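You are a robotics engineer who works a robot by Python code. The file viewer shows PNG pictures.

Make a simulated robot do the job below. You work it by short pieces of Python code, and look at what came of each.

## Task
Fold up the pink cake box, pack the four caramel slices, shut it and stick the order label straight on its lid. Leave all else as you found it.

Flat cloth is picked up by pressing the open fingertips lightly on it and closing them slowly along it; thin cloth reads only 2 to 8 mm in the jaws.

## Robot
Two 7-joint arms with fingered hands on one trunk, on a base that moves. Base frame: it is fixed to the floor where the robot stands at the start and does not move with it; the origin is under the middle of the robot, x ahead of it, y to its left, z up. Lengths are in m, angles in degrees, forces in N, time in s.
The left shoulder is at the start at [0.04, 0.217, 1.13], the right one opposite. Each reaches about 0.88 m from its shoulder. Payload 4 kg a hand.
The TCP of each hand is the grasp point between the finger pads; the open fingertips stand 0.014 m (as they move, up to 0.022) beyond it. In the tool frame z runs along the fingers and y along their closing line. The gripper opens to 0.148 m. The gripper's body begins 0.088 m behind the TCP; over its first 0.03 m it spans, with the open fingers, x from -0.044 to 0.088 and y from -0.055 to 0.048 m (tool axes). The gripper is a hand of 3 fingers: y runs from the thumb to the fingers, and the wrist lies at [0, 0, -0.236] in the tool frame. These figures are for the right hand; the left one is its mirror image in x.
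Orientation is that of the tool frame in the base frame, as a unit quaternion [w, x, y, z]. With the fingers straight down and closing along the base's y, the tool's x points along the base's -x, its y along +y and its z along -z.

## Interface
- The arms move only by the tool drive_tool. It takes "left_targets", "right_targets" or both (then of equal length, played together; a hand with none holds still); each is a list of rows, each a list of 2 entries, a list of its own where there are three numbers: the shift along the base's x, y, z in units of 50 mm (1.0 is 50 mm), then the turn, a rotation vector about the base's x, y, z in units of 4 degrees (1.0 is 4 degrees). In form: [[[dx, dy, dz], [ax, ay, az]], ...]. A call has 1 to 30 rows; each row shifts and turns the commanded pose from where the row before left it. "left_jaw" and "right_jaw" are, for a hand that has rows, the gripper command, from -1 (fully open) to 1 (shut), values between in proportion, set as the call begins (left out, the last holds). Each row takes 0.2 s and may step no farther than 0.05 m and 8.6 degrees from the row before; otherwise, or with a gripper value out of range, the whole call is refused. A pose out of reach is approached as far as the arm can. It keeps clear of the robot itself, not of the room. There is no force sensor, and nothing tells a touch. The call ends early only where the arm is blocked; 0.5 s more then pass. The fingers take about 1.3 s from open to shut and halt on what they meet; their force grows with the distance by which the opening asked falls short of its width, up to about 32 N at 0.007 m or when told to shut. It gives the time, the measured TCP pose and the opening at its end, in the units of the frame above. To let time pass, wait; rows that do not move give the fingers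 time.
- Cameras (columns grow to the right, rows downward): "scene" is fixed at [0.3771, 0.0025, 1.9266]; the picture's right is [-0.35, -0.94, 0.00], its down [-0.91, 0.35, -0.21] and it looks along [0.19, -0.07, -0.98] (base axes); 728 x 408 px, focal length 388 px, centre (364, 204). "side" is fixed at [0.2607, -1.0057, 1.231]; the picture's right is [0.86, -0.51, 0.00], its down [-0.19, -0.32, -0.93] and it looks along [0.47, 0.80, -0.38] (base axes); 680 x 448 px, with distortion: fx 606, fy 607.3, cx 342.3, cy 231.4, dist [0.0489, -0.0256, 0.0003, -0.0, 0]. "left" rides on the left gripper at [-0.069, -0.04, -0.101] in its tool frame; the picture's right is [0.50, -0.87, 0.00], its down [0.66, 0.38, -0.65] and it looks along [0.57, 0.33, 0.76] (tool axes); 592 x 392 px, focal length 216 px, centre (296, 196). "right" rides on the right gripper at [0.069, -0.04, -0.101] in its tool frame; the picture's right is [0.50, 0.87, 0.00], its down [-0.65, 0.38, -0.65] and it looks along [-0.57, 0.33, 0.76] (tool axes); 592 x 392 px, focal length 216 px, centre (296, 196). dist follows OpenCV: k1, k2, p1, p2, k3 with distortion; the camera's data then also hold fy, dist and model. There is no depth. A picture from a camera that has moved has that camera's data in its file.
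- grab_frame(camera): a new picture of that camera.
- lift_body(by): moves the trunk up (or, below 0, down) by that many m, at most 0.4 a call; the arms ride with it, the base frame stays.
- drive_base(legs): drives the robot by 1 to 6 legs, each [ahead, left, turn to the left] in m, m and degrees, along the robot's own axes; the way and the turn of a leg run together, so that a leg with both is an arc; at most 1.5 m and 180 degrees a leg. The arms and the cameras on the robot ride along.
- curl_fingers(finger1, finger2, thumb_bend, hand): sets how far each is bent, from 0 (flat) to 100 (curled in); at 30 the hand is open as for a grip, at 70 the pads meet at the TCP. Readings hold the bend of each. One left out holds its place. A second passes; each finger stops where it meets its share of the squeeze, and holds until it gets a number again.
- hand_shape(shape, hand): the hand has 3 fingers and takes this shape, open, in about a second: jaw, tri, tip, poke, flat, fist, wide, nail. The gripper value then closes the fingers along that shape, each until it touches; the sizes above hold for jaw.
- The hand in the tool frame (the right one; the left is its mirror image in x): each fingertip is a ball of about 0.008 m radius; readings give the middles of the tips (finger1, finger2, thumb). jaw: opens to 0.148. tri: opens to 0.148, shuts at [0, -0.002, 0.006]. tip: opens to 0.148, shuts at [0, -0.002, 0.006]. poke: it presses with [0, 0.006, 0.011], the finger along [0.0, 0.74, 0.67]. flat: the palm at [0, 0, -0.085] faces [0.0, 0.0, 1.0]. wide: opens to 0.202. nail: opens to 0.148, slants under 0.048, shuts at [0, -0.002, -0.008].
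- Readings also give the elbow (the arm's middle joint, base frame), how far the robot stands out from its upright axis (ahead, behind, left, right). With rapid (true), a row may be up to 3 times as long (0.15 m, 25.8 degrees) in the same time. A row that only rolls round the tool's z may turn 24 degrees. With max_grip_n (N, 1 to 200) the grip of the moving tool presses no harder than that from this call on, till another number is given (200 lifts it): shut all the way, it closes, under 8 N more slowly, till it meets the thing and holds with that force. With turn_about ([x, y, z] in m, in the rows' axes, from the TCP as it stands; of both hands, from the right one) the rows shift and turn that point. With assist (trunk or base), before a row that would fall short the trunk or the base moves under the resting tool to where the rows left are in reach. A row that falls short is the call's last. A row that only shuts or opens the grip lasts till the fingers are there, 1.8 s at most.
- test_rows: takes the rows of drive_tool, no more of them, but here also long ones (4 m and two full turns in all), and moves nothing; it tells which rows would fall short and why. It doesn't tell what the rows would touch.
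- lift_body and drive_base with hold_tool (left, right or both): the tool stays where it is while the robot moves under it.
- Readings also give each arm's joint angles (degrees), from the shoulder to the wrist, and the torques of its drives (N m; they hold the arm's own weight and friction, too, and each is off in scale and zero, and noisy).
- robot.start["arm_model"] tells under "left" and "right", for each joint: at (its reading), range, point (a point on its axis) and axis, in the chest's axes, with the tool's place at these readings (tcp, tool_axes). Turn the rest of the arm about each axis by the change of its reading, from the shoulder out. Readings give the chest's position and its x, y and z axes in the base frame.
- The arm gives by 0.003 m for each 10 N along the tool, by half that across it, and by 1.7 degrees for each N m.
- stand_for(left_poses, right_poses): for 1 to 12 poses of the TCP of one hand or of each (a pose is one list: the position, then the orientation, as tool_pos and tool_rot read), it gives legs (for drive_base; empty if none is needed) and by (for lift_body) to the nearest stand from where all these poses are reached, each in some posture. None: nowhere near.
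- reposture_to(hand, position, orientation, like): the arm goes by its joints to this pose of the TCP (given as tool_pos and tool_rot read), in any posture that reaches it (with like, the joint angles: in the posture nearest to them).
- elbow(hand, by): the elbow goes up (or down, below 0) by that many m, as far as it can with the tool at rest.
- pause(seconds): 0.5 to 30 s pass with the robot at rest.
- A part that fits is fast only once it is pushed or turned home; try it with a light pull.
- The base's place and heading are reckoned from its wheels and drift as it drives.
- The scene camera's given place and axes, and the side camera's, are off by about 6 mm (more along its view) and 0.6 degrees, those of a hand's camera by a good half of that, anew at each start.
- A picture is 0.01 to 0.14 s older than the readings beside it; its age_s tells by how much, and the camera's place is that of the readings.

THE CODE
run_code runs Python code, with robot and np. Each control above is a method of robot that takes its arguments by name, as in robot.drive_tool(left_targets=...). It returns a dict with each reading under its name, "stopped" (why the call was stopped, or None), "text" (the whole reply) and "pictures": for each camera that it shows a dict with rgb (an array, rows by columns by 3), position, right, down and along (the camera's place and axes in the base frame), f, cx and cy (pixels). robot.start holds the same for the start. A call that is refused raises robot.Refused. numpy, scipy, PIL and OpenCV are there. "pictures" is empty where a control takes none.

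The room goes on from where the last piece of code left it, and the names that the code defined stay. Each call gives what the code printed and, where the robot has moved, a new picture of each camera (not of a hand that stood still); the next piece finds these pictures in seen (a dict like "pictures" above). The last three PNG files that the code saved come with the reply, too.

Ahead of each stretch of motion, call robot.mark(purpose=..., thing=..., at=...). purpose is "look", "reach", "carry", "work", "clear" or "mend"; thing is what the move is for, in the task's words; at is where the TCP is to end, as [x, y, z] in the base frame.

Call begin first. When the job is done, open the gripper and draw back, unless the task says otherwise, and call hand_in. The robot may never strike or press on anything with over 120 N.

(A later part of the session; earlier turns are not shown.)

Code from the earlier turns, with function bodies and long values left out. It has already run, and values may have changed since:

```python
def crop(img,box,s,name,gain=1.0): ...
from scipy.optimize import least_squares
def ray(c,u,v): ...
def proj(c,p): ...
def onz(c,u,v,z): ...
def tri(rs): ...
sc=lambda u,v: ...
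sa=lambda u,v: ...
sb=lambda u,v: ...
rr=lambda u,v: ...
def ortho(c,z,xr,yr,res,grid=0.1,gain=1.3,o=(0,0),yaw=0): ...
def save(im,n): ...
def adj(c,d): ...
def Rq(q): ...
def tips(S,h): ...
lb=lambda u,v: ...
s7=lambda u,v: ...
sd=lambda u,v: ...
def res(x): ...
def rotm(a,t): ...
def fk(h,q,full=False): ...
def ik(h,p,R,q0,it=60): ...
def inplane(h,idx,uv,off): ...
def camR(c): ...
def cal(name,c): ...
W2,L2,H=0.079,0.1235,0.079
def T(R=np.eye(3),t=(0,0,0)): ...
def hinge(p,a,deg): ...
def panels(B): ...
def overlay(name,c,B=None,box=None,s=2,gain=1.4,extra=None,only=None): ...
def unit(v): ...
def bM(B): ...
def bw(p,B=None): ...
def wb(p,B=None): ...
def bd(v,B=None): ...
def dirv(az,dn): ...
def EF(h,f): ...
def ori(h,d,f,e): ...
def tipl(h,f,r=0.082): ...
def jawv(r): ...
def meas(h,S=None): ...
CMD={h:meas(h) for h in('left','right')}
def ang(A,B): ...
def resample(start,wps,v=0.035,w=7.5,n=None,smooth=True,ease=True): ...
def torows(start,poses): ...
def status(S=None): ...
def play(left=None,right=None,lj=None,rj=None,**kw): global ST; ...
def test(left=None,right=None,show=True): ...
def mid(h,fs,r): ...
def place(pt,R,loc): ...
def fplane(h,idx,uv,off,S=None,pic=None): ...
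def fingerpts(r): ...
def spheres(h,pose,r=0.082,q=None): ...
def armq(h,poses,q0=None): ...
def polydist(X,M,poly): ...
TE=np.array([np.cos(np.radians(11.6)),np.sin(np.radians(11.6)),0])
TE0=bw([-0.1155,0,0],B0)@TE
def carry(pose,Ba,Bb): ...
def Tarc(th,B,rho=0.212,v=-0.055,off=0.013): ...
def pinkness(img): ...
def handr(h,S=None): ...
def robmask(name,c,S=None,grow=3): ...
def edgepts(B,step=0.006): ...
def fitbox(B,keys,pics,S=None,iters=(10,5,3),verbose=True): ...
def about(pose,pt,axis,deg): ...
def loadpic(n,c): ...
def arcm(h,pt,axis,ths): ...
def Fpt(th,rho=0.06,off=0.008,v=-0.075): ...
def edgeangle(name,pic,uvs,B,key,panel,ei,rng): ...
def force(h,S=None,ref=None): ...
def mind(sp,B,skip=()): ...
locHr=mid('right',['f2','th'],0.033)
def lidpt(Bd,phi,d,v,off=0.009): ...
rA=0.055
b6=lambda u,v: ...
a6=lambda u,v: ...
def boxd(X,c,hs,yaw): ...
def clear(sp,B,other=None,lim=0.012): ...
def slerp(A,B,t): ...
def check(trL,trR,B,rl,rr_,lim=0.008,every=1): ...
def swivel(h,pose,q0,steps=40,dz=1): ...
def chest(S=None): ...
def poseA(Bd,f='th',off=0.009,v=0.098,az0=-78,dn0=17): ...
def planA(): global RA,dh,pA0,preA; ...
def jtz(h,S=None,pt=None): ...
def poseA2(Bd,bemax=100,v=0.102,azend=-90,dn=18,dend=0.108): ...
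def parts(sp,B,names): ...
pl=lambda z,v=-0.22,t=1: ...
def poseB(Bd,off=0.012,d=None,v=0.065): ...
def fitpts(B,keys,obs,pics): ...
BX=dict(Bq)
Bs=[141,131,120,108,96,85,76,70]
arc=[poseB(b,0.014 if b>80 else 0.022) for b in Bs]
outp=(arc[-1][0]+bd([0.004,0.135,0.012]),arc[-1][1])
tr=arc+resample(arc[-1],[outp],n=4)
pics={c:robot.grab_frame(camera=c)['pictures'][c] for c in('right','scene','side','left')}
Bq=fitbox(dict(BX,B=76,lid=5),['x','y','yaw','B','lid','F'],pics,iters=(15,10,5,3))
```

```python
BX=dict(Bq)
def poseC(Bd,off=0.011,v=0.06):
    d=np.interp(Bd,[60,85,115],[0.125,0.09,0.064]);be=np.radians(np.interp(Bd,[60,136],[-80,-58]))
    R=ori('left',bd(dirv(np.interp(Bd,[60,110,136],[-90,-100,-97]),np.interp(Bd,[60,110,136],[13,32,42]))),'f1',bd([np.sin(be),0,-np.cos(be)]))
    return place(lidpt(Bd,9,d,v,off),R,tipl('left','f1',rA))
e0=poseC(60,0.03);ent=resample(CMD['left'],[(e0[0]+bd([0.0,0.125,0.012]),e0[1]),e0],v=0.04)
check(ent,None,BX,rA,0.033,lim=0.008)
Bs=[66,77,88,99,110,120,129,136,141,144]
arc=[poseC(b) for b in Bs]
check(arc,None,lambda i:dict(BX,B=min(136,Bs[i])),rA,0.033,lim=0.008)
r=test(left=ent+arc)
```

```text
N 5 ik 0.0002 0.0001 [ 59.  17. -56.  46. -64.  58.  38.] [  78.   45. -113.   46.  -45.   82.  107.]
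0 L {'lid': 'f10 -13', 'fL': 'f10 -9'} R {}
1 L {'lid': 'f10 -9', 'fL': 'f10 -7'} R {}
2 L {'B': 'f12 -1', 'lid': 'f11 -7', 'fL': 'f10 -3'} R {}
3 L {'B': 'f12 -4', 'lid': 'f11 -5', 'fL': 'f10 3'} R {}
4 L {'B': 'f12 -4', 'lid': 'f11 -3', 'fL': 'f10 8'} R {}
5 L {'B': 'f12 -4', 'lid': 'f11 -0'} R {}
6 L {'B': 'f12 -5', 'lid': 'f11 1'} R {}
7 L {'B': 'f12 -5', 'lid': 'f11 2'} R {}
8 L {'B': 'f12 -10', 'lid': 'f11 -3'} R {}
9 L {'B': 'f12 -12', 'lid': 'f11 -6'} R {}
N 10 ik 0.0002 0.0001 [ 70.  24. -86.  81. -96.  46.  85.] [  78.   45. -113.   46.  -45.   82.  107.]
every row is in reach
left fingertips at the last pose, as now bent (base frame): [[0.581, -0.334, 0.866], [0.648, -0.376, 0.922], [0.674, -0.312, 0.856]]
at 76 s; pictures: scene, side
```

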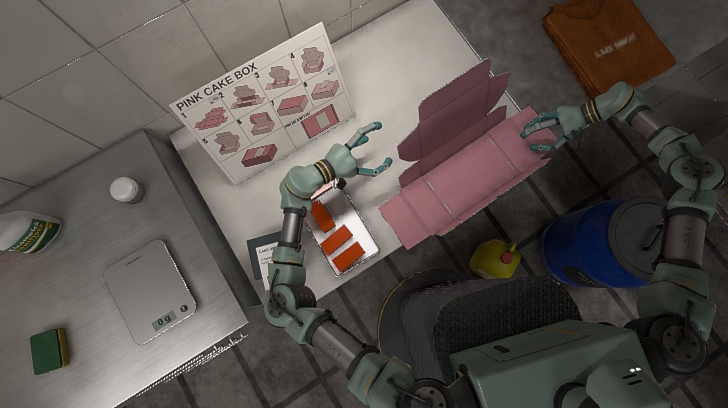

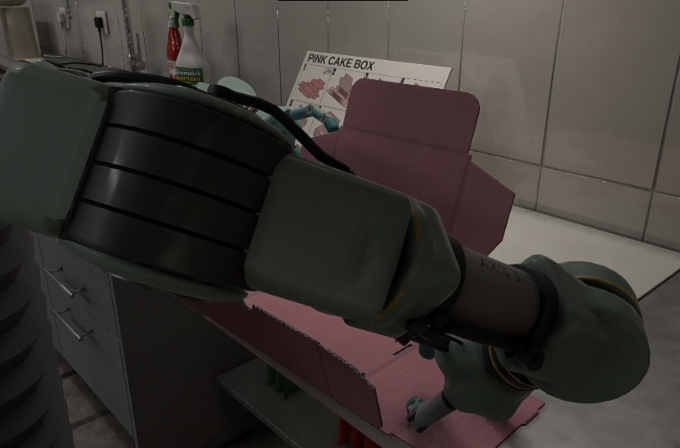

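```python
arc=[poseC(b) for b in Bs[:-2]];arc+=[(arc[-1][0]+bd([-0.001,0,-0.005]),arc[-1][1]),(arc[-1][0]+bd([-0.002,0,-0.009]),arc[-1][1])]
robot.mark(purpose='mend',thing='pink cake box, crease the back wall harder',at=list(arc[-1][0]))
play(left=ent+arc);status()
pics={c:robot.grab_frame(camera=c)['pictures'][c] for c in('right','scene')}
Bq=fitbox(dict(BX,B=136,lid=10),['x','y','yaw','B','lid'],pics,iters=(10,5,3))
```

```text
t 79.9 stopped: None
left pos [ 0.641  -0.3341  0.8866] err mm [0.7 2.8 5.5] deg 0.5 open 0.093 bend [47.0, 44.0, 45.0] 
   q [71.1, 24.4, -86.8, 81.3, -94.1, 46.0, 83.7] tq [13.47, -3.0, 2.92, 2.18, 0.23, 0.25, -0.2] 
   tips(box) [[0.0428, 0.0613, 0.0507], [0.0926, 0.0051, 0.1035], [0.1342, 0.0605, 0.0365]]
right pos [ 0.6096 -0.6069  0.8485] err mm [-1.1  3.8 10.3] deg 0.5 open 0.0505 bend [57.0, 56.0, 56.0] 
   q [78.6, 46.3, -113.0, 47.8, -45.3, 81.2, 108.0] tq [9.39, 0.91, -0.03, -0.47, -1.54, -1.44, -0.18] 
   tips(box) [[0.0049, -0.1854, 0.0479], [0.0165, -0.2281, 0.0117], [-0.0352, -0.2037, 0.0127]]
{'x': (0.5677, 0.0003), 'y': (-0.4027, 0.0003), 'yaw': (14.6, 0.1), 'B': (143.5, 0.2), 'lid': (-3.7, 0.3)} [119, 230] med 0.49
at 80 s; pictures: scene, left, side
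```

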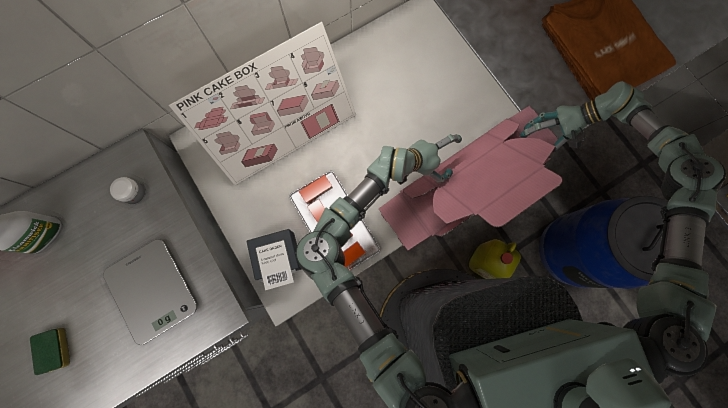

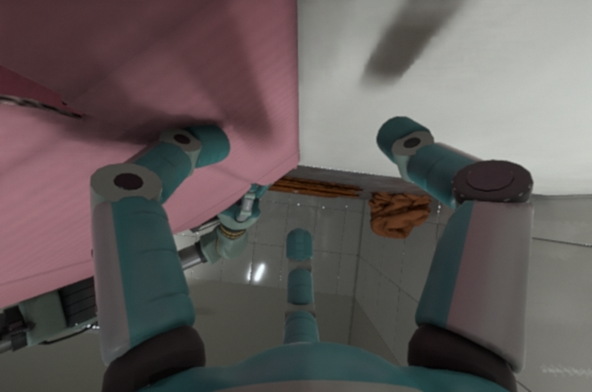

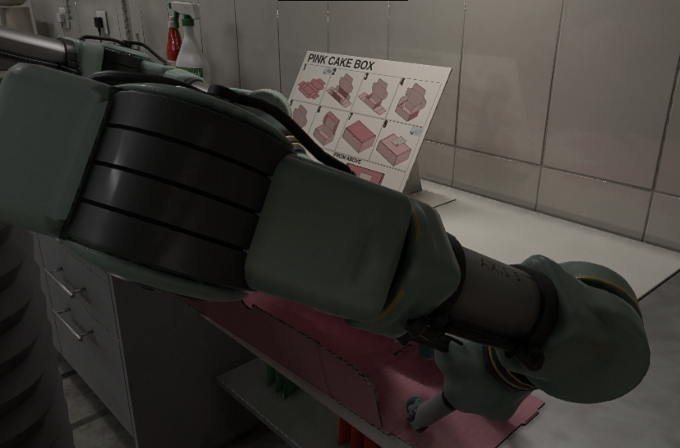

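```python
p,R=CMD['left']
play(left=[(p+[0,0,-0.003],R),(p+[0,0,-0.005],R)])
ST=robot.pause(seconds=12);status()
pics={c:robot.grab_frame(camera=c)['pictures'][c] for c in('right','scene')}
Bq=fitbox(dict(BX,B=135,lid=9),['B','lid'],pics,iters=(5,3))
save(overlay('right',pics['right'],Bq,None,1.6,gain=2.2),'a.png')
```

```text
t 93.0 stopped: None
left pos [ 0.6381 -0.3363  0.8811] err mm [-2.2  0.6  5. ] deg 0.6 open 0.0951 bend [45.0, 44.0, 44.0] 
   q [70.5, 24.1, -86.8, 81.1, -94.2, 45.5, 84.1] tq [13.77, 0.44, 2.07, 2.21, -0.38, 0.33, -0.35] 
   tips(box) [[0.0373, 0.0619, 0.0422], [0.0896, 0.0037, 0.098], [0.1307, 0.0593, 0.0308]]
right pos [ 0.6098 -0.6069  0.8484] err mm [-0.9  3.8 10.2] deg 0.5 open 0.0513 bend [57.0, 57.0, 56.0] 
   q [78.6, 46.3, -112.9, 48.0, -45.2, 81.0, 108.2] tq [8.95, 1.55, -0.1, -0.99, -1.87, -1.44, -0.25] 
   tips(box) [[0.0051, -0.1855, 0.0478], [0.0151, -0.2268, 0.0118], [-0.0358, -0.2042, 0.0137]]
{'B': (142.9, 0.1), 'lid': (6.6, 0.3)} [68, 230] med 0.71
at 93 s; pictures: scene, left, side, a.png
```

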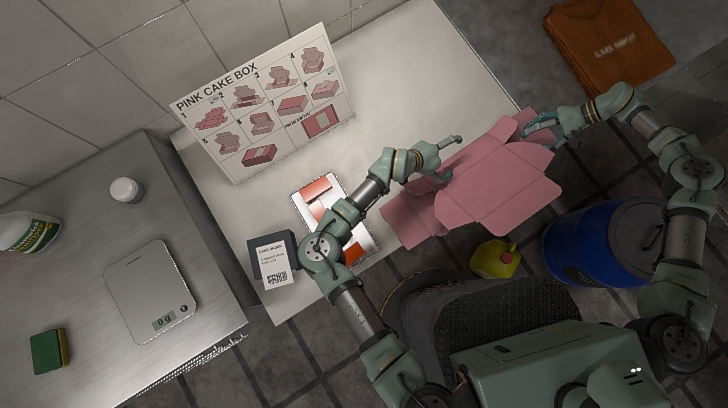

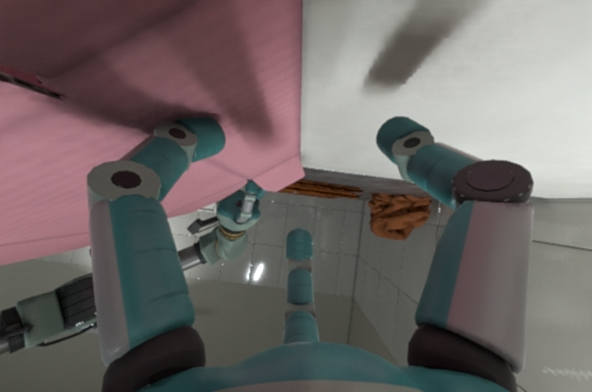

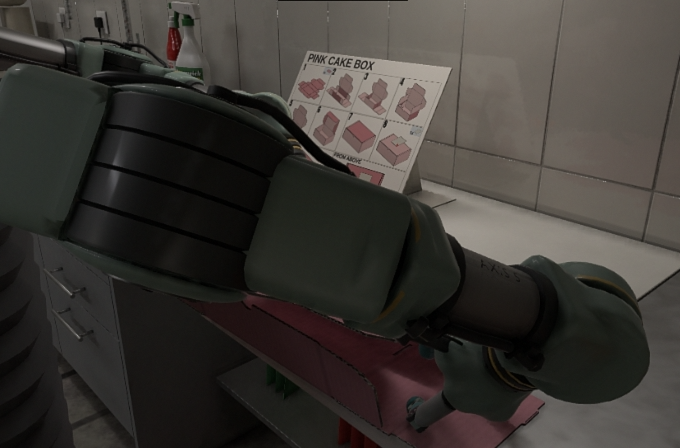

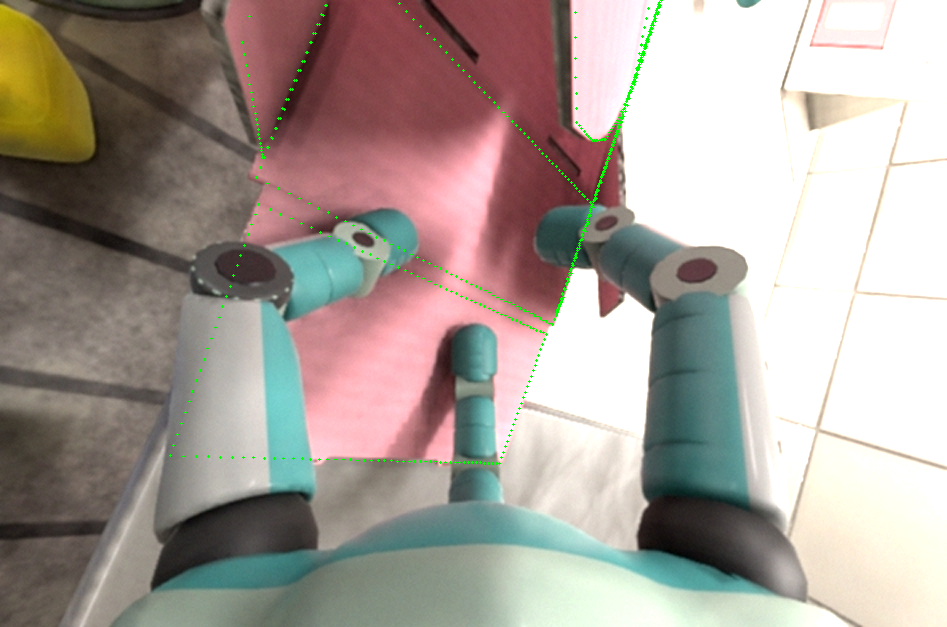

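```python
Bs=[140,130,118,105,93,83,75,69]
arc=[poseC(b,0.013 if b>80 else 0.022) for b in Bs]
outp=(arc[-1][0]+bd([0.004,0.14,0.014]),arc[-1][1])
tr=arc+resample(arc[-1],[outp],n=4)
robot.mark(purpose='clear',thing='pink cake box, back wall',at=list(outp[0]))
play(left=tr);status()
pics={c:robot.grab_frame(camera=c)['pictures'][c] for c in('right','scene','side','left')}
Bq=fitbox(dict(BX,B=78,lid=8),['x','y','yaw','B','lid','F','eBL','eBR'],pics,iters=(15,10,5,3))
save(overlay('right',pics['right'],Bq,None,1.6,gain=2.2),'a.png')
```

```text
t 96.0 stopped: None
left pos [ 0.7027 -0.156   0.9452] err mm [-1.3  3.9 -2. ] deg 0.3 open 0.0958 bend [44.0, 44.0, 44.0] 
   q [54.3, 40.8, -58.0, 71.3, -62.6, 58.7, 43.6] tq [17.02, 4.3, 5.39, 2.77, 0.72, -0.03, -0.07] 
   tips(box) [[0.1392, 0.2037, 0.1127], [0.2096, 0.1832, 0.1746], [0.23, 0.2097, 0.0842]]
right pos [ 0.6097 -0.607   0.8486] err mm [-1.   3.7 10.4] deg 0.5 open 0.0496 bend [57.0, 57.0, 57.0] 
   q [78.6, 46.4, -112.9, 48.0, -45.3, 81.0, 108.2] tq [9.89, 1.07, 0.06, -0.99, -1.77, -1.56, -0.24] 
   tips(box) [[0.0051, -0.1856, 0.048], [0.015, -0.2269, 0.012], [-0.0358, -0.2036, 0.0133]]
{'x': (0.5646, 0.0003), 'y': (-0.4017, 0.0002), 'yaw': (14.5, 0.1), 'B': (80.8, 0.4), 'lid': (10.2, 0.6), 'F': (78.6, 0.3), 'eBL': (-4.7, 1.2), 'eBR': (-7.8, 0.6)} [58, 275, 101, 182] med 0.52
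at 96 s; pictures: scene, left, side, a.png
```

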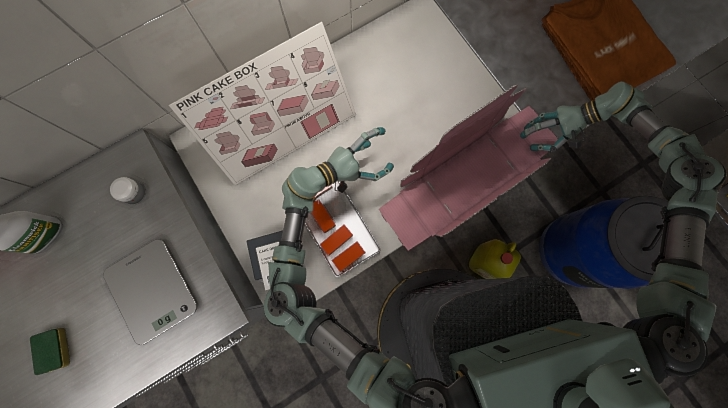

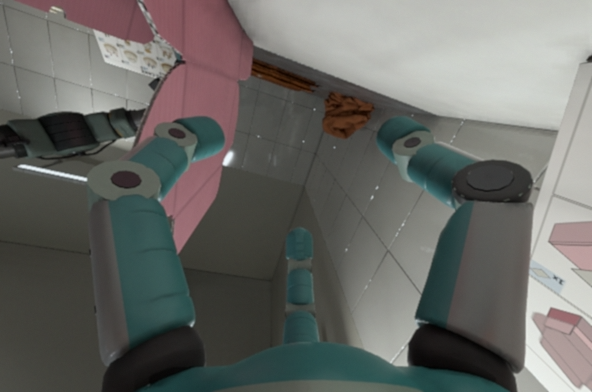

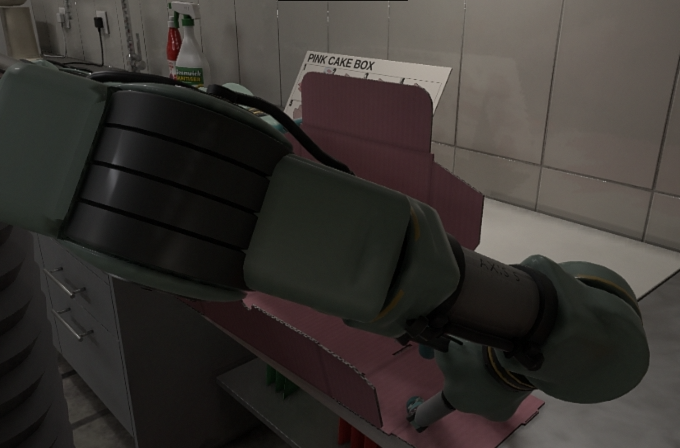

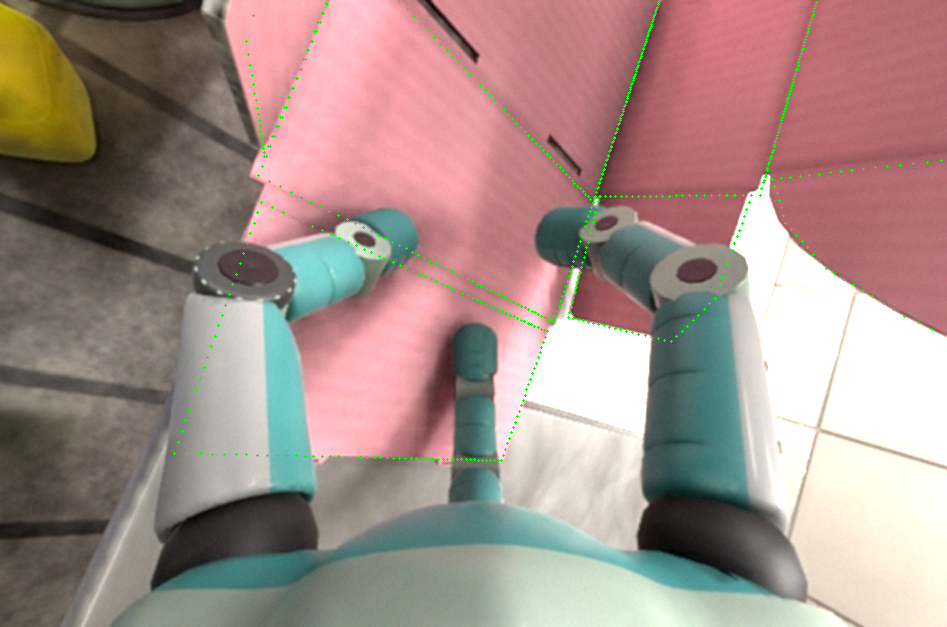

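```python
BX=dict(Bq)
print('edge',TE0-bw([0,0,0])@TE)
def earpose(h,w,e,rho=0.05,z=0.028,off=0.011,yawmax=20,f='f2',tilt=0,B=None):
    B=B or BX;s=1 if h=='left' else -1;su=1 if w=='B' else -1
    hu=W2+z*np.tan(np.radians(90-B[w]));t=np.radians(e)
    pt=[su*(hu-rho*np.sin(t)+off*np.cos(t)),s*(0.12+rho*np.cos(t)+off*np.sin(t)),z]
    y=np.radians(yawmax*np.clip((e-60)/90,0,1));rad=np.array([su*np.sin(y),-s*np.cos(y),0])
    R=ori(h,bd(np.array([0,0,-1.])*np.cos(np.radians(tilt))-rad*np.sin(np.radians(tilt))),f,bd(rad))
    return place(bw(pt),R,tipl(h,f))
RHr=ori('right',bd(dirv(60,38)),'f1',[0,0,1])
ph=lambda u,z,v=-0.03,R=RHr:place(bw([u,v,z]),R,locHr)
trR=resample(CMD['right'],[(CMD['right'][0]+[0,0,0.022],CMD['right'][1]),ph(0.012,0.04,-0.15,slerp(CMD['right'][1],RHr,.5)),ph(0.026,0.035,-0.05),ph(0.028,0.02)],n=10)+[ph(0.028,0.012),ph(0.028,0.006)]
drag=[ph(u,0.005) for u in(0.024,0.016,0.008,0.0,-0.008,-0.012)]+[ph(-0.012,0.001)]
e0=earpose('left','B',-8,off=0.026)
p0,R0=CMD['left']
trL=resample(CMD['left'],[(p0+bd([-0.03,0.035,0.0]),slerp(R0,e0[1],.45)),(e0[0]+bd([0.008,0.012,0.04]),slerp(R0,e0[1],.9)),(e0[0]+[0,0,0.004],e0[1])])
check(trL,trR,BX,lambda i:min(0.082,rA+0.008*i),0.033,lim=0.008)
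es=[-8,10,30,50,70,90,110,128,143,155]
check([earpose('left','B',e) for e in es],[ph(0.008,0.012)],lambda i:dict(BX,eBL=es[i]),0.082,0.033,lim=0.01)
r=test(left=trL,right=trR)
```

```text
edge -0.06293042234467638
0 L {} R {'oR': 'th2 3', 'iR': 'f22 3', 'table': 'th2 6'}
9 L {} R {'base': 'th2 8'}
10 L {} R {'base': 'th2 -0', 'table': 'th2 2'}
11 L {} R {'base': 'th2 -6', 'table': 'th2 -4'}
N 12 ik 0.0 0.0003 [  88.   28. -106.   87. -116.   86.   84.] [  78.   44. -111.   82.  -39.   38.  142.]
0 L {'eBL': 'f21 -9'} R {'base': 'th2 -0', 'table': 'th2 2'}
1 L {'eBL': 'f21 -6'} R {'base': 'th2 -0', 'table': 'th2 2'}
2 L {'eBL': 'f21 -3'} R {'base': 'th2 -0', 'table': 'th2 2'}
3 L {'eBL': 'f22 -3'} R {'base': 'th2 -0', 'table': 'th2 2'}
4 L {'eBL': 'f22 -3'} R {'base': 'th2 -0', 'table': 'th2 2'}
5 L {'eBL': 'f22 -3'} R {'base': 'th2 -0', 'table': 'th2 2'}
6 L {'eBL': 'f22 -4'} R {'base': 'th2 -0', 'table': 'th2 2'}
7 L {'eFL': 'f12 9', 'eBL': 'f22 -4'} R {'base': 'th2 -0', 'table': 'th2 2'}
8 L {'eBL': 'f22 -4'} R {'base': 'th2 -0', 'table': 'th2 2'}
9 L {'eBL': 'f22 -4'} R {'base': 'th2 -0', 'table': 'th2 2'}
N 10 ik 0.0003 0.0 [  85.   16. -103.   94. -123.   91.  121.] [  79.   47. -113.   87.  -39.   35.  144.]
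every row is in reach
left fingertips at the last pose, as now bent (base frame): [[0.56, -0.116, 0.853], [0.627, -0.184, 0.852], [0.653, -0.092, 0.853]]
right fingertips at the last pose, as now bent (base frame): [[0.606, -0.392, 0.865], [0.624, -0.429, 0.826], [0.571, -0.413, 0.827]]
at 96 s; pictures: scene, side
```

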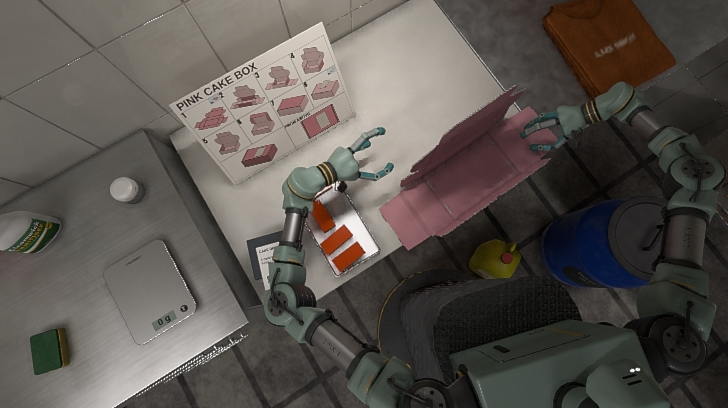

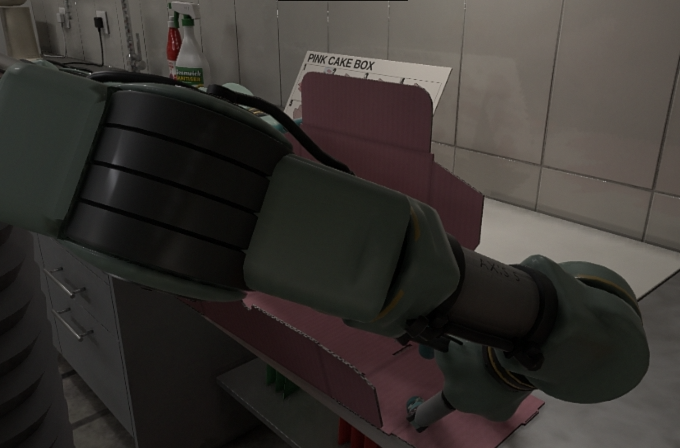

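```python
robot.mark(purpose='reach',thing='pink cake box, base panel (right hand) and left rear ear (left hand)',at=list(trL[-1][0]))
play(left=trL,right=trR+drag,lj=-1.0);status()
pics={c:robot.grab_frame(camera=c)['pictures'][c] for c in('right','scene','side','left')}
Bq=fitbox(dict(BX,x=BX['x']-0.017,y=BX['y']-0.004),['x','y','yaw','B','lid','F','eBL'],pics,iters=(15,10,5,3))
print('edge',TE0-bw([0,0,0],Bq)@TE,wb(tips(ST,'right'),Bq))
save(overlay('left',pics['left'],Bq,None,1.6,gain=1.6),'a.png')
```

```text
t 100.3 stopped: None
left pos [ 0.6134 -0.1297  0.8563] err mm [-1.5  2.9 -1.7] deg 0.2 open 0.1471 bend [30.0, 30.0, 30.0] 
   q [87.4, 29.3, -105.4, 89.4, -117.9, 87.2, 85.0] tq [18.22, -1.17, 6.33, 0.05, 0.16, -0.24, -0.05] 
   tips(box) [[0.0447, 0.2915, 0.0305], [0.1162, 0.1687, 0.0293], [0.1862, 0.2923, 0.0307]]
right pos [ 0.5639 -0.424   0.8473] err mm [2.  4.5 9.6] deg 0.3 open 0.0496 bend [57.0, 57.0, 57.0] 
   q [79.4, 50.3, -113.5, 93.3, -41.1, 31.4, 146.3] tq [6.53, 2.93, -2.4, -0.01, -1.51, 0.46, -0.16] 
   tips(box) [[0.0075, -0.0006, 0.0491], [0.0149, -0.0396, 0.0115], [-0.0306, -0.0134, 0.013]]
{'x': (0.5648, 0.0002), 'y': (-0.4019, 0.0003), 'yaw': (14.3, 0.1), 'B': (83.7, 0.5), 'lid': (6.0, 0.7), 'F': (73.2, 0.2), 'eBL': (-8.3, 0.4)} [23, 209, 192, 92] med 0.81
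edge -0.06313833774587835 [[ 0.0074 -0.0003  0.0491]
 [ 0.0149 -0.0393  0.0115]
 [-0.0307 -0.0133  0.013 ]]
at 100 s; pictures: scene, right, left, side, a.png
```

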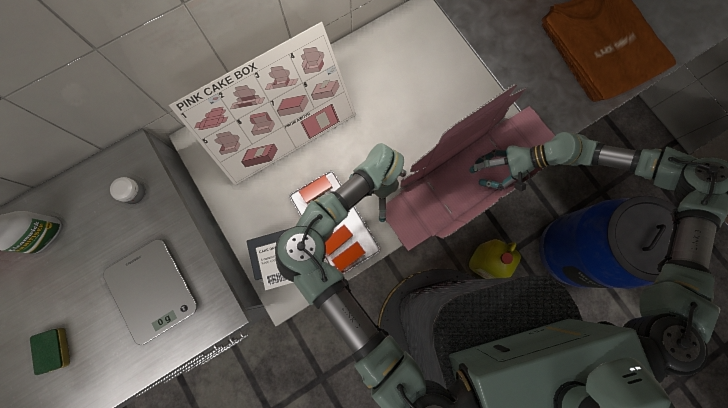

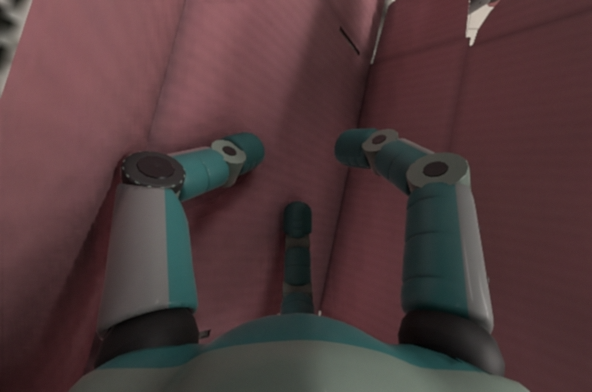

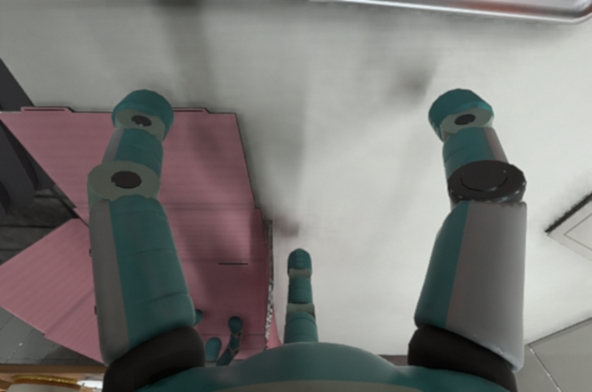

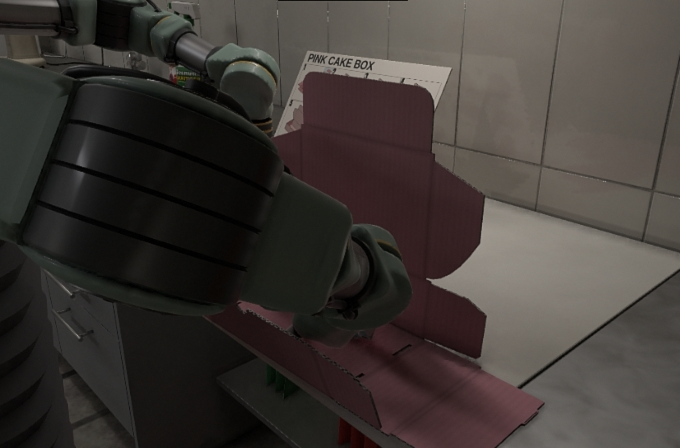

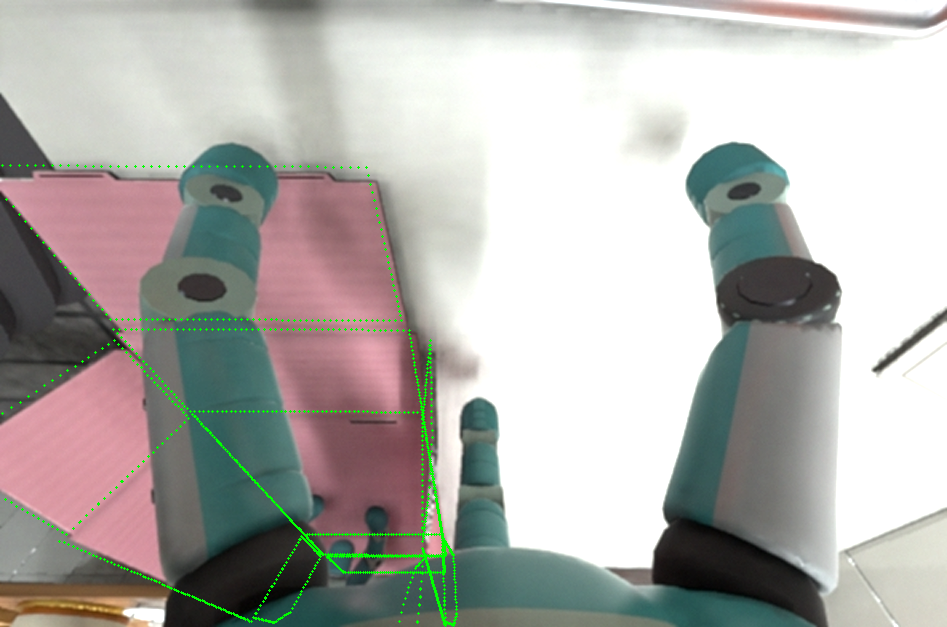

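```python
BX=dict(Bq,B=81.5,lid=9,F=78)
Bl=fitbox(BX,['x','y'],{'left':pics['left']},iters=(8,5,3));print(wb([Bl['x'],Bl['y'],0.82]))
back=[ph(-0.01,0.009),ph(0.0,0.013),ph(0.011,0.012),ph(0.013,0.005),ph(0.013,0.001)]
es=[-8,8,26,45,64,83,102,120,136,148,156]
arc=[earpose('left','B',e) for e in es];arc=[(p+bd([0.001,-0.003,0.001]),R) for p,R in arc]
robot.mark(purpose='work',thing='pink cake box, fold the left rear ear in',at=list(arc[-1][0]))
play(left=[CMD['left']]*4+arc,right=back)
ST=robot.pause(seconds=4);status()
pics={c:robot.grab_frame(camera=c)['pictures'][c] for c in('right','left')}
save(overlay('right',pics['right'],dict(BX,eBL=156),None,1.6,gain=2.2),'a.png')
save(overlay('left',pics['left'],dict(BX,eBL=156),None,1.6,gain=1.8),'b.png')
```

```text
{'x': (0.5637, 0.0003), 'y': (-0.4051, 0.0003)} [78] med 1.18
[-0.0019 -0.0028  0.    ]
t 108.7 stopped: None
left pos [ 0.5495 -0.2448  0.8546] err mm [-2.4  2.6 -0.4] deg 0.4 open 0.147 bend [30.0, 30.0, 30.0] 
   q [83.3, 16.8, -100.4, 94.3, -125.6, 93.9, 119.9] tq [18.17, -0.61, 6.59, 0.51, -0.04, -0.31, -0.05] 
   tips(box) [[-0.0562, 0.17, 0.0287], [0.0519, 0.0796, 0.0282], [0.0766, 0.2189, 0.0293]]
right pos [ 0.5821 -0.4184  0.849 ] err mm [-4.2  4.1 11.3] deg 0.9 open 0.0509 bend [57.0, 56.0, 56.0] 
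   q [79.3, 46.8, -112.6, 87.9, -40.1, 35.3, 145.2] tq [8.41, 2.94, -0.81, -2.78, -1.95, -2.0, -0.37] 
   tips(box) [[0.0266, 0.0005, 0.0507], [0.035, -0.039, 0.012], [-0.0135, -0.0108, 0.0129]]
at 109 s; pictures: scene, right, left, side, a.png, b.png
```

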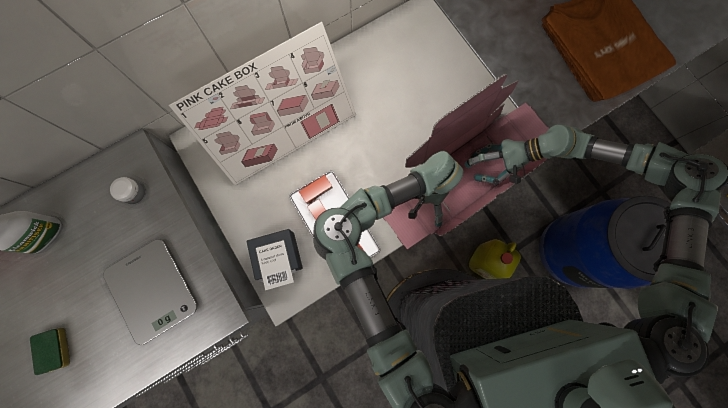

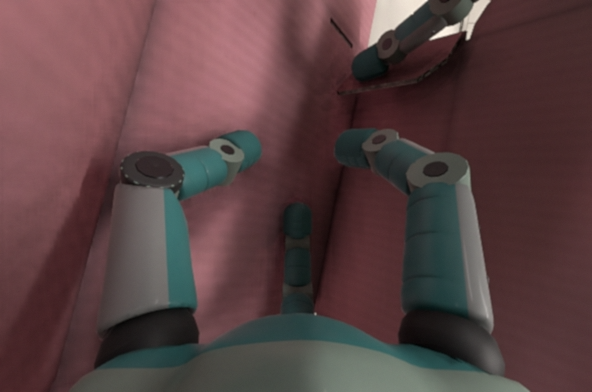

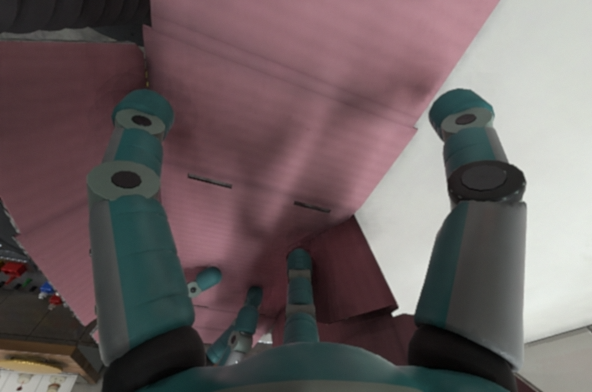

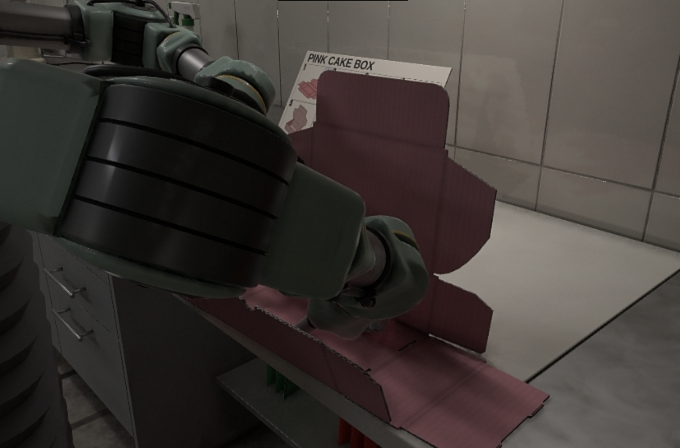

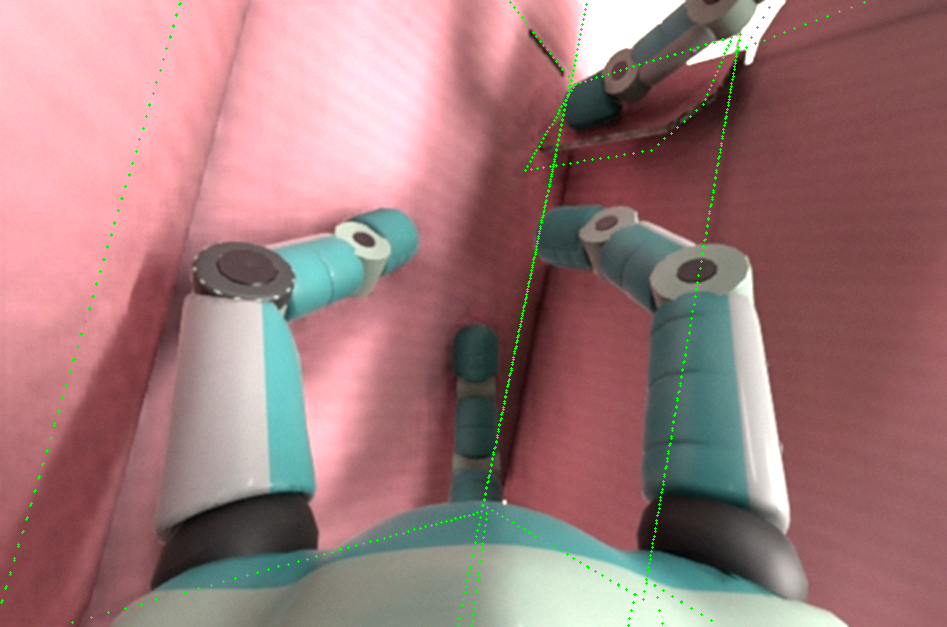

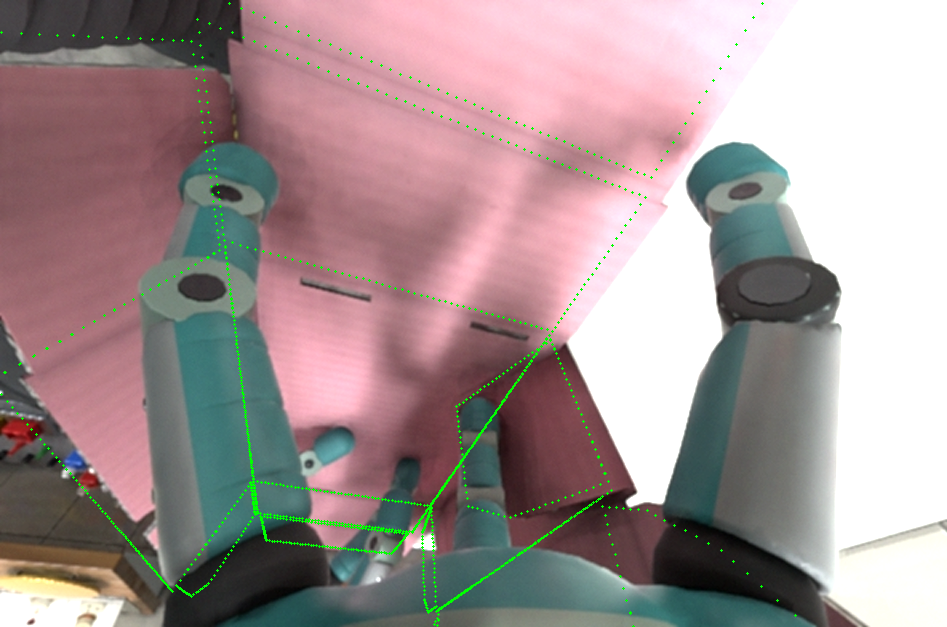

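```python
pics={c:robot.grab_frame(camera=c)['pictures'][c] for c in('right','left','scene','side')}
Bq=fitbox(dict(BX,x=BX['x']+0.011,y=BX['y']+0.002,B=78,eBL=143,eBR=-7),['x','y','yaw','B','lid','F'],{c:pics[c] for c in('scene','side','left')},iters=(10,5,3))
Bq2=fitpts(Bq,['eBL'],[('right','eBL',2,(548/1.6,148/1.6)),('right','eBL',3,(668/1.6,130/1.6))],pics)
save(overlay('left',pics['left'],Bq2,None,1.6,gain=1.8),'b.png')
print(wb(tips(ST,'left'),Bq))
```

```text
{'x': (0.576, 0.0002), 'y': (-0.3981, 0.0003), 'yaw': (15.0, 0.1), 'B': (82.6, 0.4), 'lid': (2.5, 0.6), 'F': (73.5, 0.5)} [205, 196, 80] med 0.95
{'eBL': 152.7} res [ 69.3   1.6  25.6 -13.5]
[[-0.0661  0.1698  0.0287]
 [ 0.041   0.0783  0.0282]
 [ 0.0672  0.2172  0.0293]]
at 109 s; pictures: b.png
```

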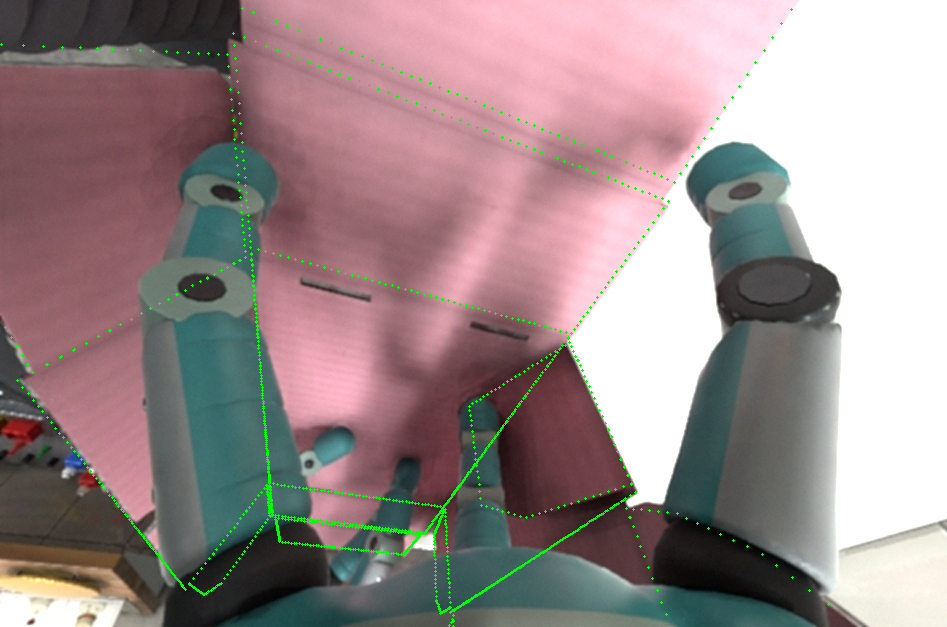

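```python
BX=dict(Bq,B=81,lid=9,F=73.5,eBL=88,eBR=-7)
fin=earpose('left','B',158);fin=(fin[0]+bd([0.001,-0.003,0.001]),fin[1])
play(left=resample(CMD['left'],[fin],n=2));ST=robot.pause(seconds=2.5)
def fpose(h,pt,yawdeg,f='f2',r=0.082,B=None):
    s=1 if h=='left' else -1;y=np.radians(yawdeg);rad=np.array([np.sin(y),-s*np.cos(y),0])
    return place(bw(pt,B),ori(h,[0,0,-1],f,bd(rad,B)),tipl(h,f,r))
wp=[fpose('left',[0.032,0.086,0.028],15),fpose('left',[0.0,0.097,0.027],3),fpose('left',[-0.035,0.094,0.024],-12),fpose('left',[-0.066,0.088,0.02],-24)]
tr=resample(CMD['left'],wp,v=0.022)
pullL=[fpose('left',[u,0.088,0.019],-24) for u in(-0.074,-0.082,-0.089,-0.093)]
check(tr[3:],None,BX,0.082,0.033,lim=0.008)
r=test(left=tr+pullL+[fpose('left',[-0.085,0.215,0.04],-24),fpose('left',[-0.14,0.21,0.04],-24),fpose('left',[-0.135,0.17,0.03],-24)])
print(parts(spheres('right',meas('right'),0.033),BX,['F','eFR']))
```

```text
4 L {'F': 'f22 7'} R {}
N 5 ik 0.0003 0.0003 [  86.   16. -107.  102. -124.   87.   89.] [  79.   46. -112.   86.  -40.   36.  144.]
every row is in reach
left fingertips at the last pose, as now bent (base frame): [[0.35, -0.134, 0.851], [0.4, -0.268, 0.85], [0.49, -0.156, 0.851]]
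{'th0': (10, 'F')}
at 112 s; pictures: scene, left, side
```

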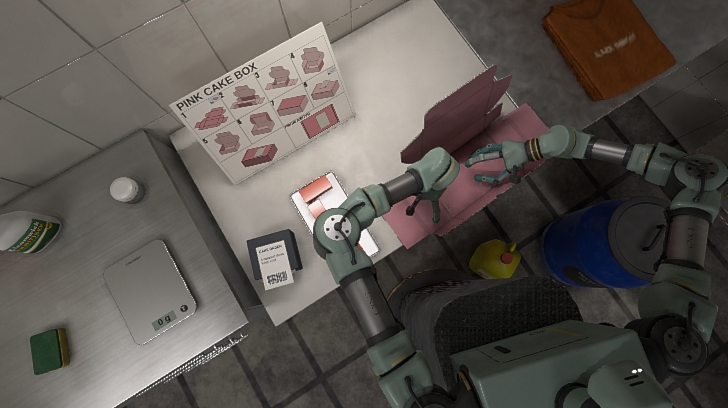

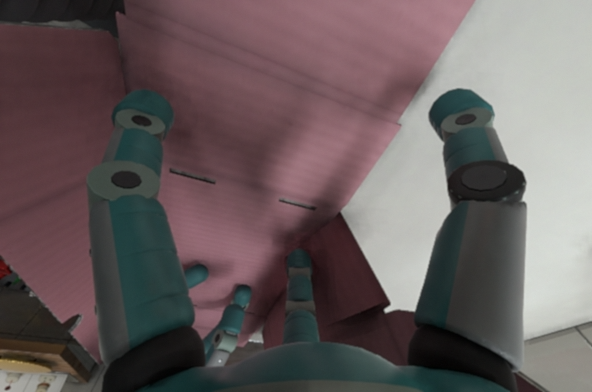

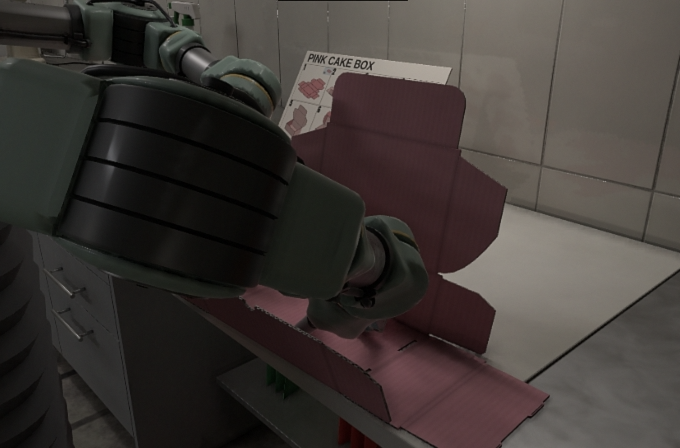

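```python
pH=CMD['right'];upz=lambda z:(pH[0]+[0,0,z],pH[1])
robot.mark(purpose='work',thing='pink cake box, draw its left side over the table edge',at=list(pullL[-1][0]))
L=tr+[tr[-1]]+pullL+[pullL[-1],fpose('left',[-0.083,0.092,0.022],-24),fpose('left',[-0.075,0.11,0.028],-24)]
Rr=[pH]*3+[upz(0.008),upz(0.016)]+[upz(0.019)]*6+[upz(0.009),upz(0.0)]
play(left=L,right=Rr);status()
pics={c:robot.grab_frame(camera=c)['pictures'][c] for c in('right','left','scene','side')}
Bq=fitbox(dict(BX,x=BX['x']-0.012,y=BX['y']-0.003,yaw=18),['x','y','yaw','B','lid','F'],{c:pics[c] for c in('scene','side','left')},iters=(15,10,5,3))
print('edge',TE0-bw([0,0,0],Bq)@TE,wb(tips(ST,'right'),Bq))
save(overlay('left',pics['left'],Bq,None,1.6,gain=1.8),'b.png')
```

```text
t 116.2 stopped: None
left pos [ 0.4873 -0.2287  0.8545] err mm [-0.8  1.5  0.5] deg 0.4 open 0.1476 bend [30.0, 30.0, 30.0] 
   q [86.7, 19.5, -106.9, 109.9, -125.6, 88.8, 92.1] tq [17.7, -0.99, 5.65, 1.17, 0.12, -0.12, -0.01] 
   tips(box) [[-0.0903, 0.2522, 0.0288], [-0.0755, 0.112, 0.0291], [0.0394, 0.1956, 0.0291]]
right pos [ 0.5843 -0.419   0.8469] err mm [-2.   3.5  9.2] deg 0.9 open 0.0506 bend [57.0, 57.0, 56.0] 
   q [79.3, 46.8, -112.7, 87.6, -40.0, 35.5, 144.9] tq [9.6, 1.69, -0.2, -1.73, -1.76, -1.59, -0.39] 
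   tips(box) [[0.0168, -0.0017, 0.0485], [0.0234, -0.0411, 0.0117], [-0.0229, -0.0135, 0.012]]
{'x': (0.5671, 0.0002), 'y': (-0.4013, 0.0002), 'yaw': (17.3, 0.1), 'B': (73.0, 0.4), 'lid': (5.1, 0.5), 'F': (64.8, 0.4)} [251, 191, 50] med 0.60
edge -0.06544163676344317 [[ 0.0262 -0.002   0.0485]
 [ 0.0312 -0.0416  0.0117]
 [-0.014  -0.0122  0.012 ]]
at 116 s; pictures: scene, left, side, b.png
```

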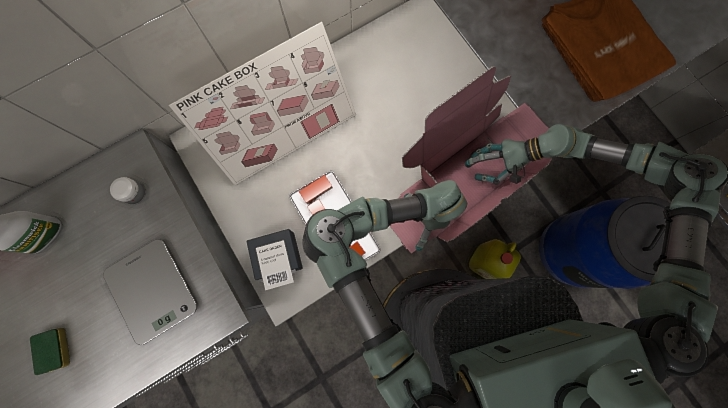

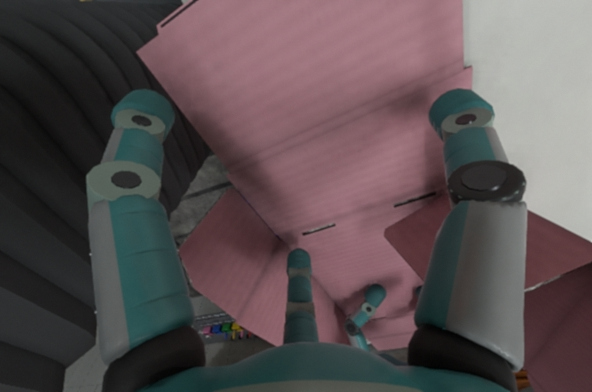

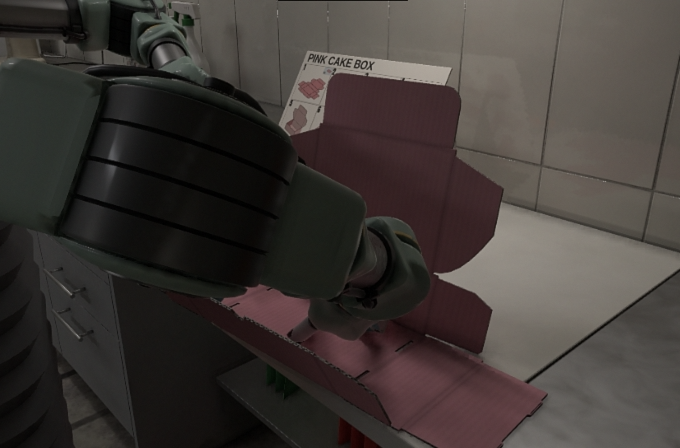

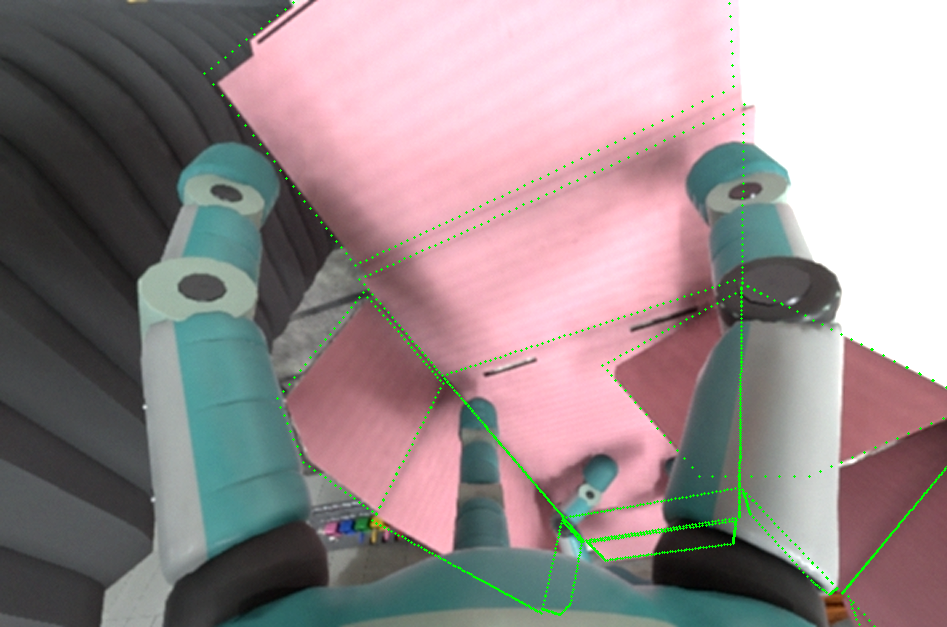

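```python
BX=dict(Bq)
Bl=fitbox(BX,['x','y'],{'left':pics['left']},iters=(8,5,3));print(wb([Bl['x'],Bl['y'],0.82]))
print([ (f,parts(spheres('right',meas('right'),0.033),dict(BX,F=f),['F','eFR'])) for f in(85,90,95,100)])
def wallpt(w,th,v,rho=0.06,off=0.011):
    su=1 if w=='B' else -1;t=np.radians(th);return [su*(W2+rho*np.cos(t)+off*np.sin(t)),v,rho*np.sin(t)-off*np.cos(t)]
OL=bd([0.001,-0.003,0.0])
fp=lambda pt,y:(lambda a:(a[0]+OL,a[1]))(fpose('left',pt,y))
t1=resample(CMD['left'],[fp([-0.075,0.105,0.075],-22),fp([-0.10,0.103,0.098],-18),fp([-0.135,0.10,0.088],-12),fp([-0.138,0.10,0.058],-10)],v=0.03)
t2=[fp(wallpt('F',th,0.10,0.058),-10) for th in(62,74,85,92,94)]
t3=resample(t2[-1],[fp(wallpt('F',72,0.115,0.055),-10),fp([-0.112,0.168,0.032],-8)],v=0.03)
es=[4,22,42,62,82,100,112,116]
B2=dict(BX,F=82)
t4=[(lambda a:(a[0]+OL,a[1]))(earpose('left','F',e,z=0.03,B=B2)) for e in es]
check(t1,None,BX,0.082,0.033,lim=0.008);check(t3,None,B2,0.082,0.033,lim=0.008);check(t4,None,lambda i:dict(B2,eFL=es[i]),0.082,0.033,lim=0.008,every=2)
r=test(left=t1+t2+t3+t4)
```

```text
{'x': (0.5694, 0.0003), 'y': (-0.4032, 0.0003)} [53] med 0.82
[ 0.0016 -0.0025  0.    ]
[(85, {'th0': (11, 'F'), 'palm': (4, 'F')}), (90, {'th0': (9, 'F'), 'palm': (-2, 'F')}), (95, {'th0': (5, 'F'), 'th1': (13, 'F'), 'palm': (-9, 'F')}), (100, {'th0': (-1, 'F'), 'th1': (11, 'F'), 'palm': (-15, 'F')})]
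4 L {'F': 'f22 6'} R {}
N 7 ik 0.0 0.0003 [  85.   12. -102.  122. -130.   98.  124.] [  79.   46. -112.   86.  -40.   36.  144.]
0 L {'F': 'f21 -8', 'eFL': 'f21 -4'} R {}
1 L {'F': 'f21 7', 'eFL': 'f21 2'} R {}
2 L {'eFL': 'f21 5'} R {}
3 L {'eFL': 'f21 8'} R {}
N 4 ik 0.0 0.0003 [  83.   24. -106.  129. -136.   96.  123.] [  79.   46. -112.   86.  -40.   36.  144.]
0 L {'eFL': 'f21 -8'} R {}
2 L {'eFL': 'f22 -5'} R {}
4 L {'eFL': 'f22 -6'} R {}
6 L {'eFL': 'f22 -6'} R {}
N 8 ik 0.0001 0.0003 [  85.   20. -105.  107. -126.   90.  102.] [  79.   46. -112.   86.  -40.   36.  144.]
every row is in reach
left fingertips at the last pose, as now bent (base frame): [[0.422, -0.193, 0.85], [0.503, -0.309, 0.85], [0.563, -0.18, 0.851]]
at 116 s; pictures: scene, side
```

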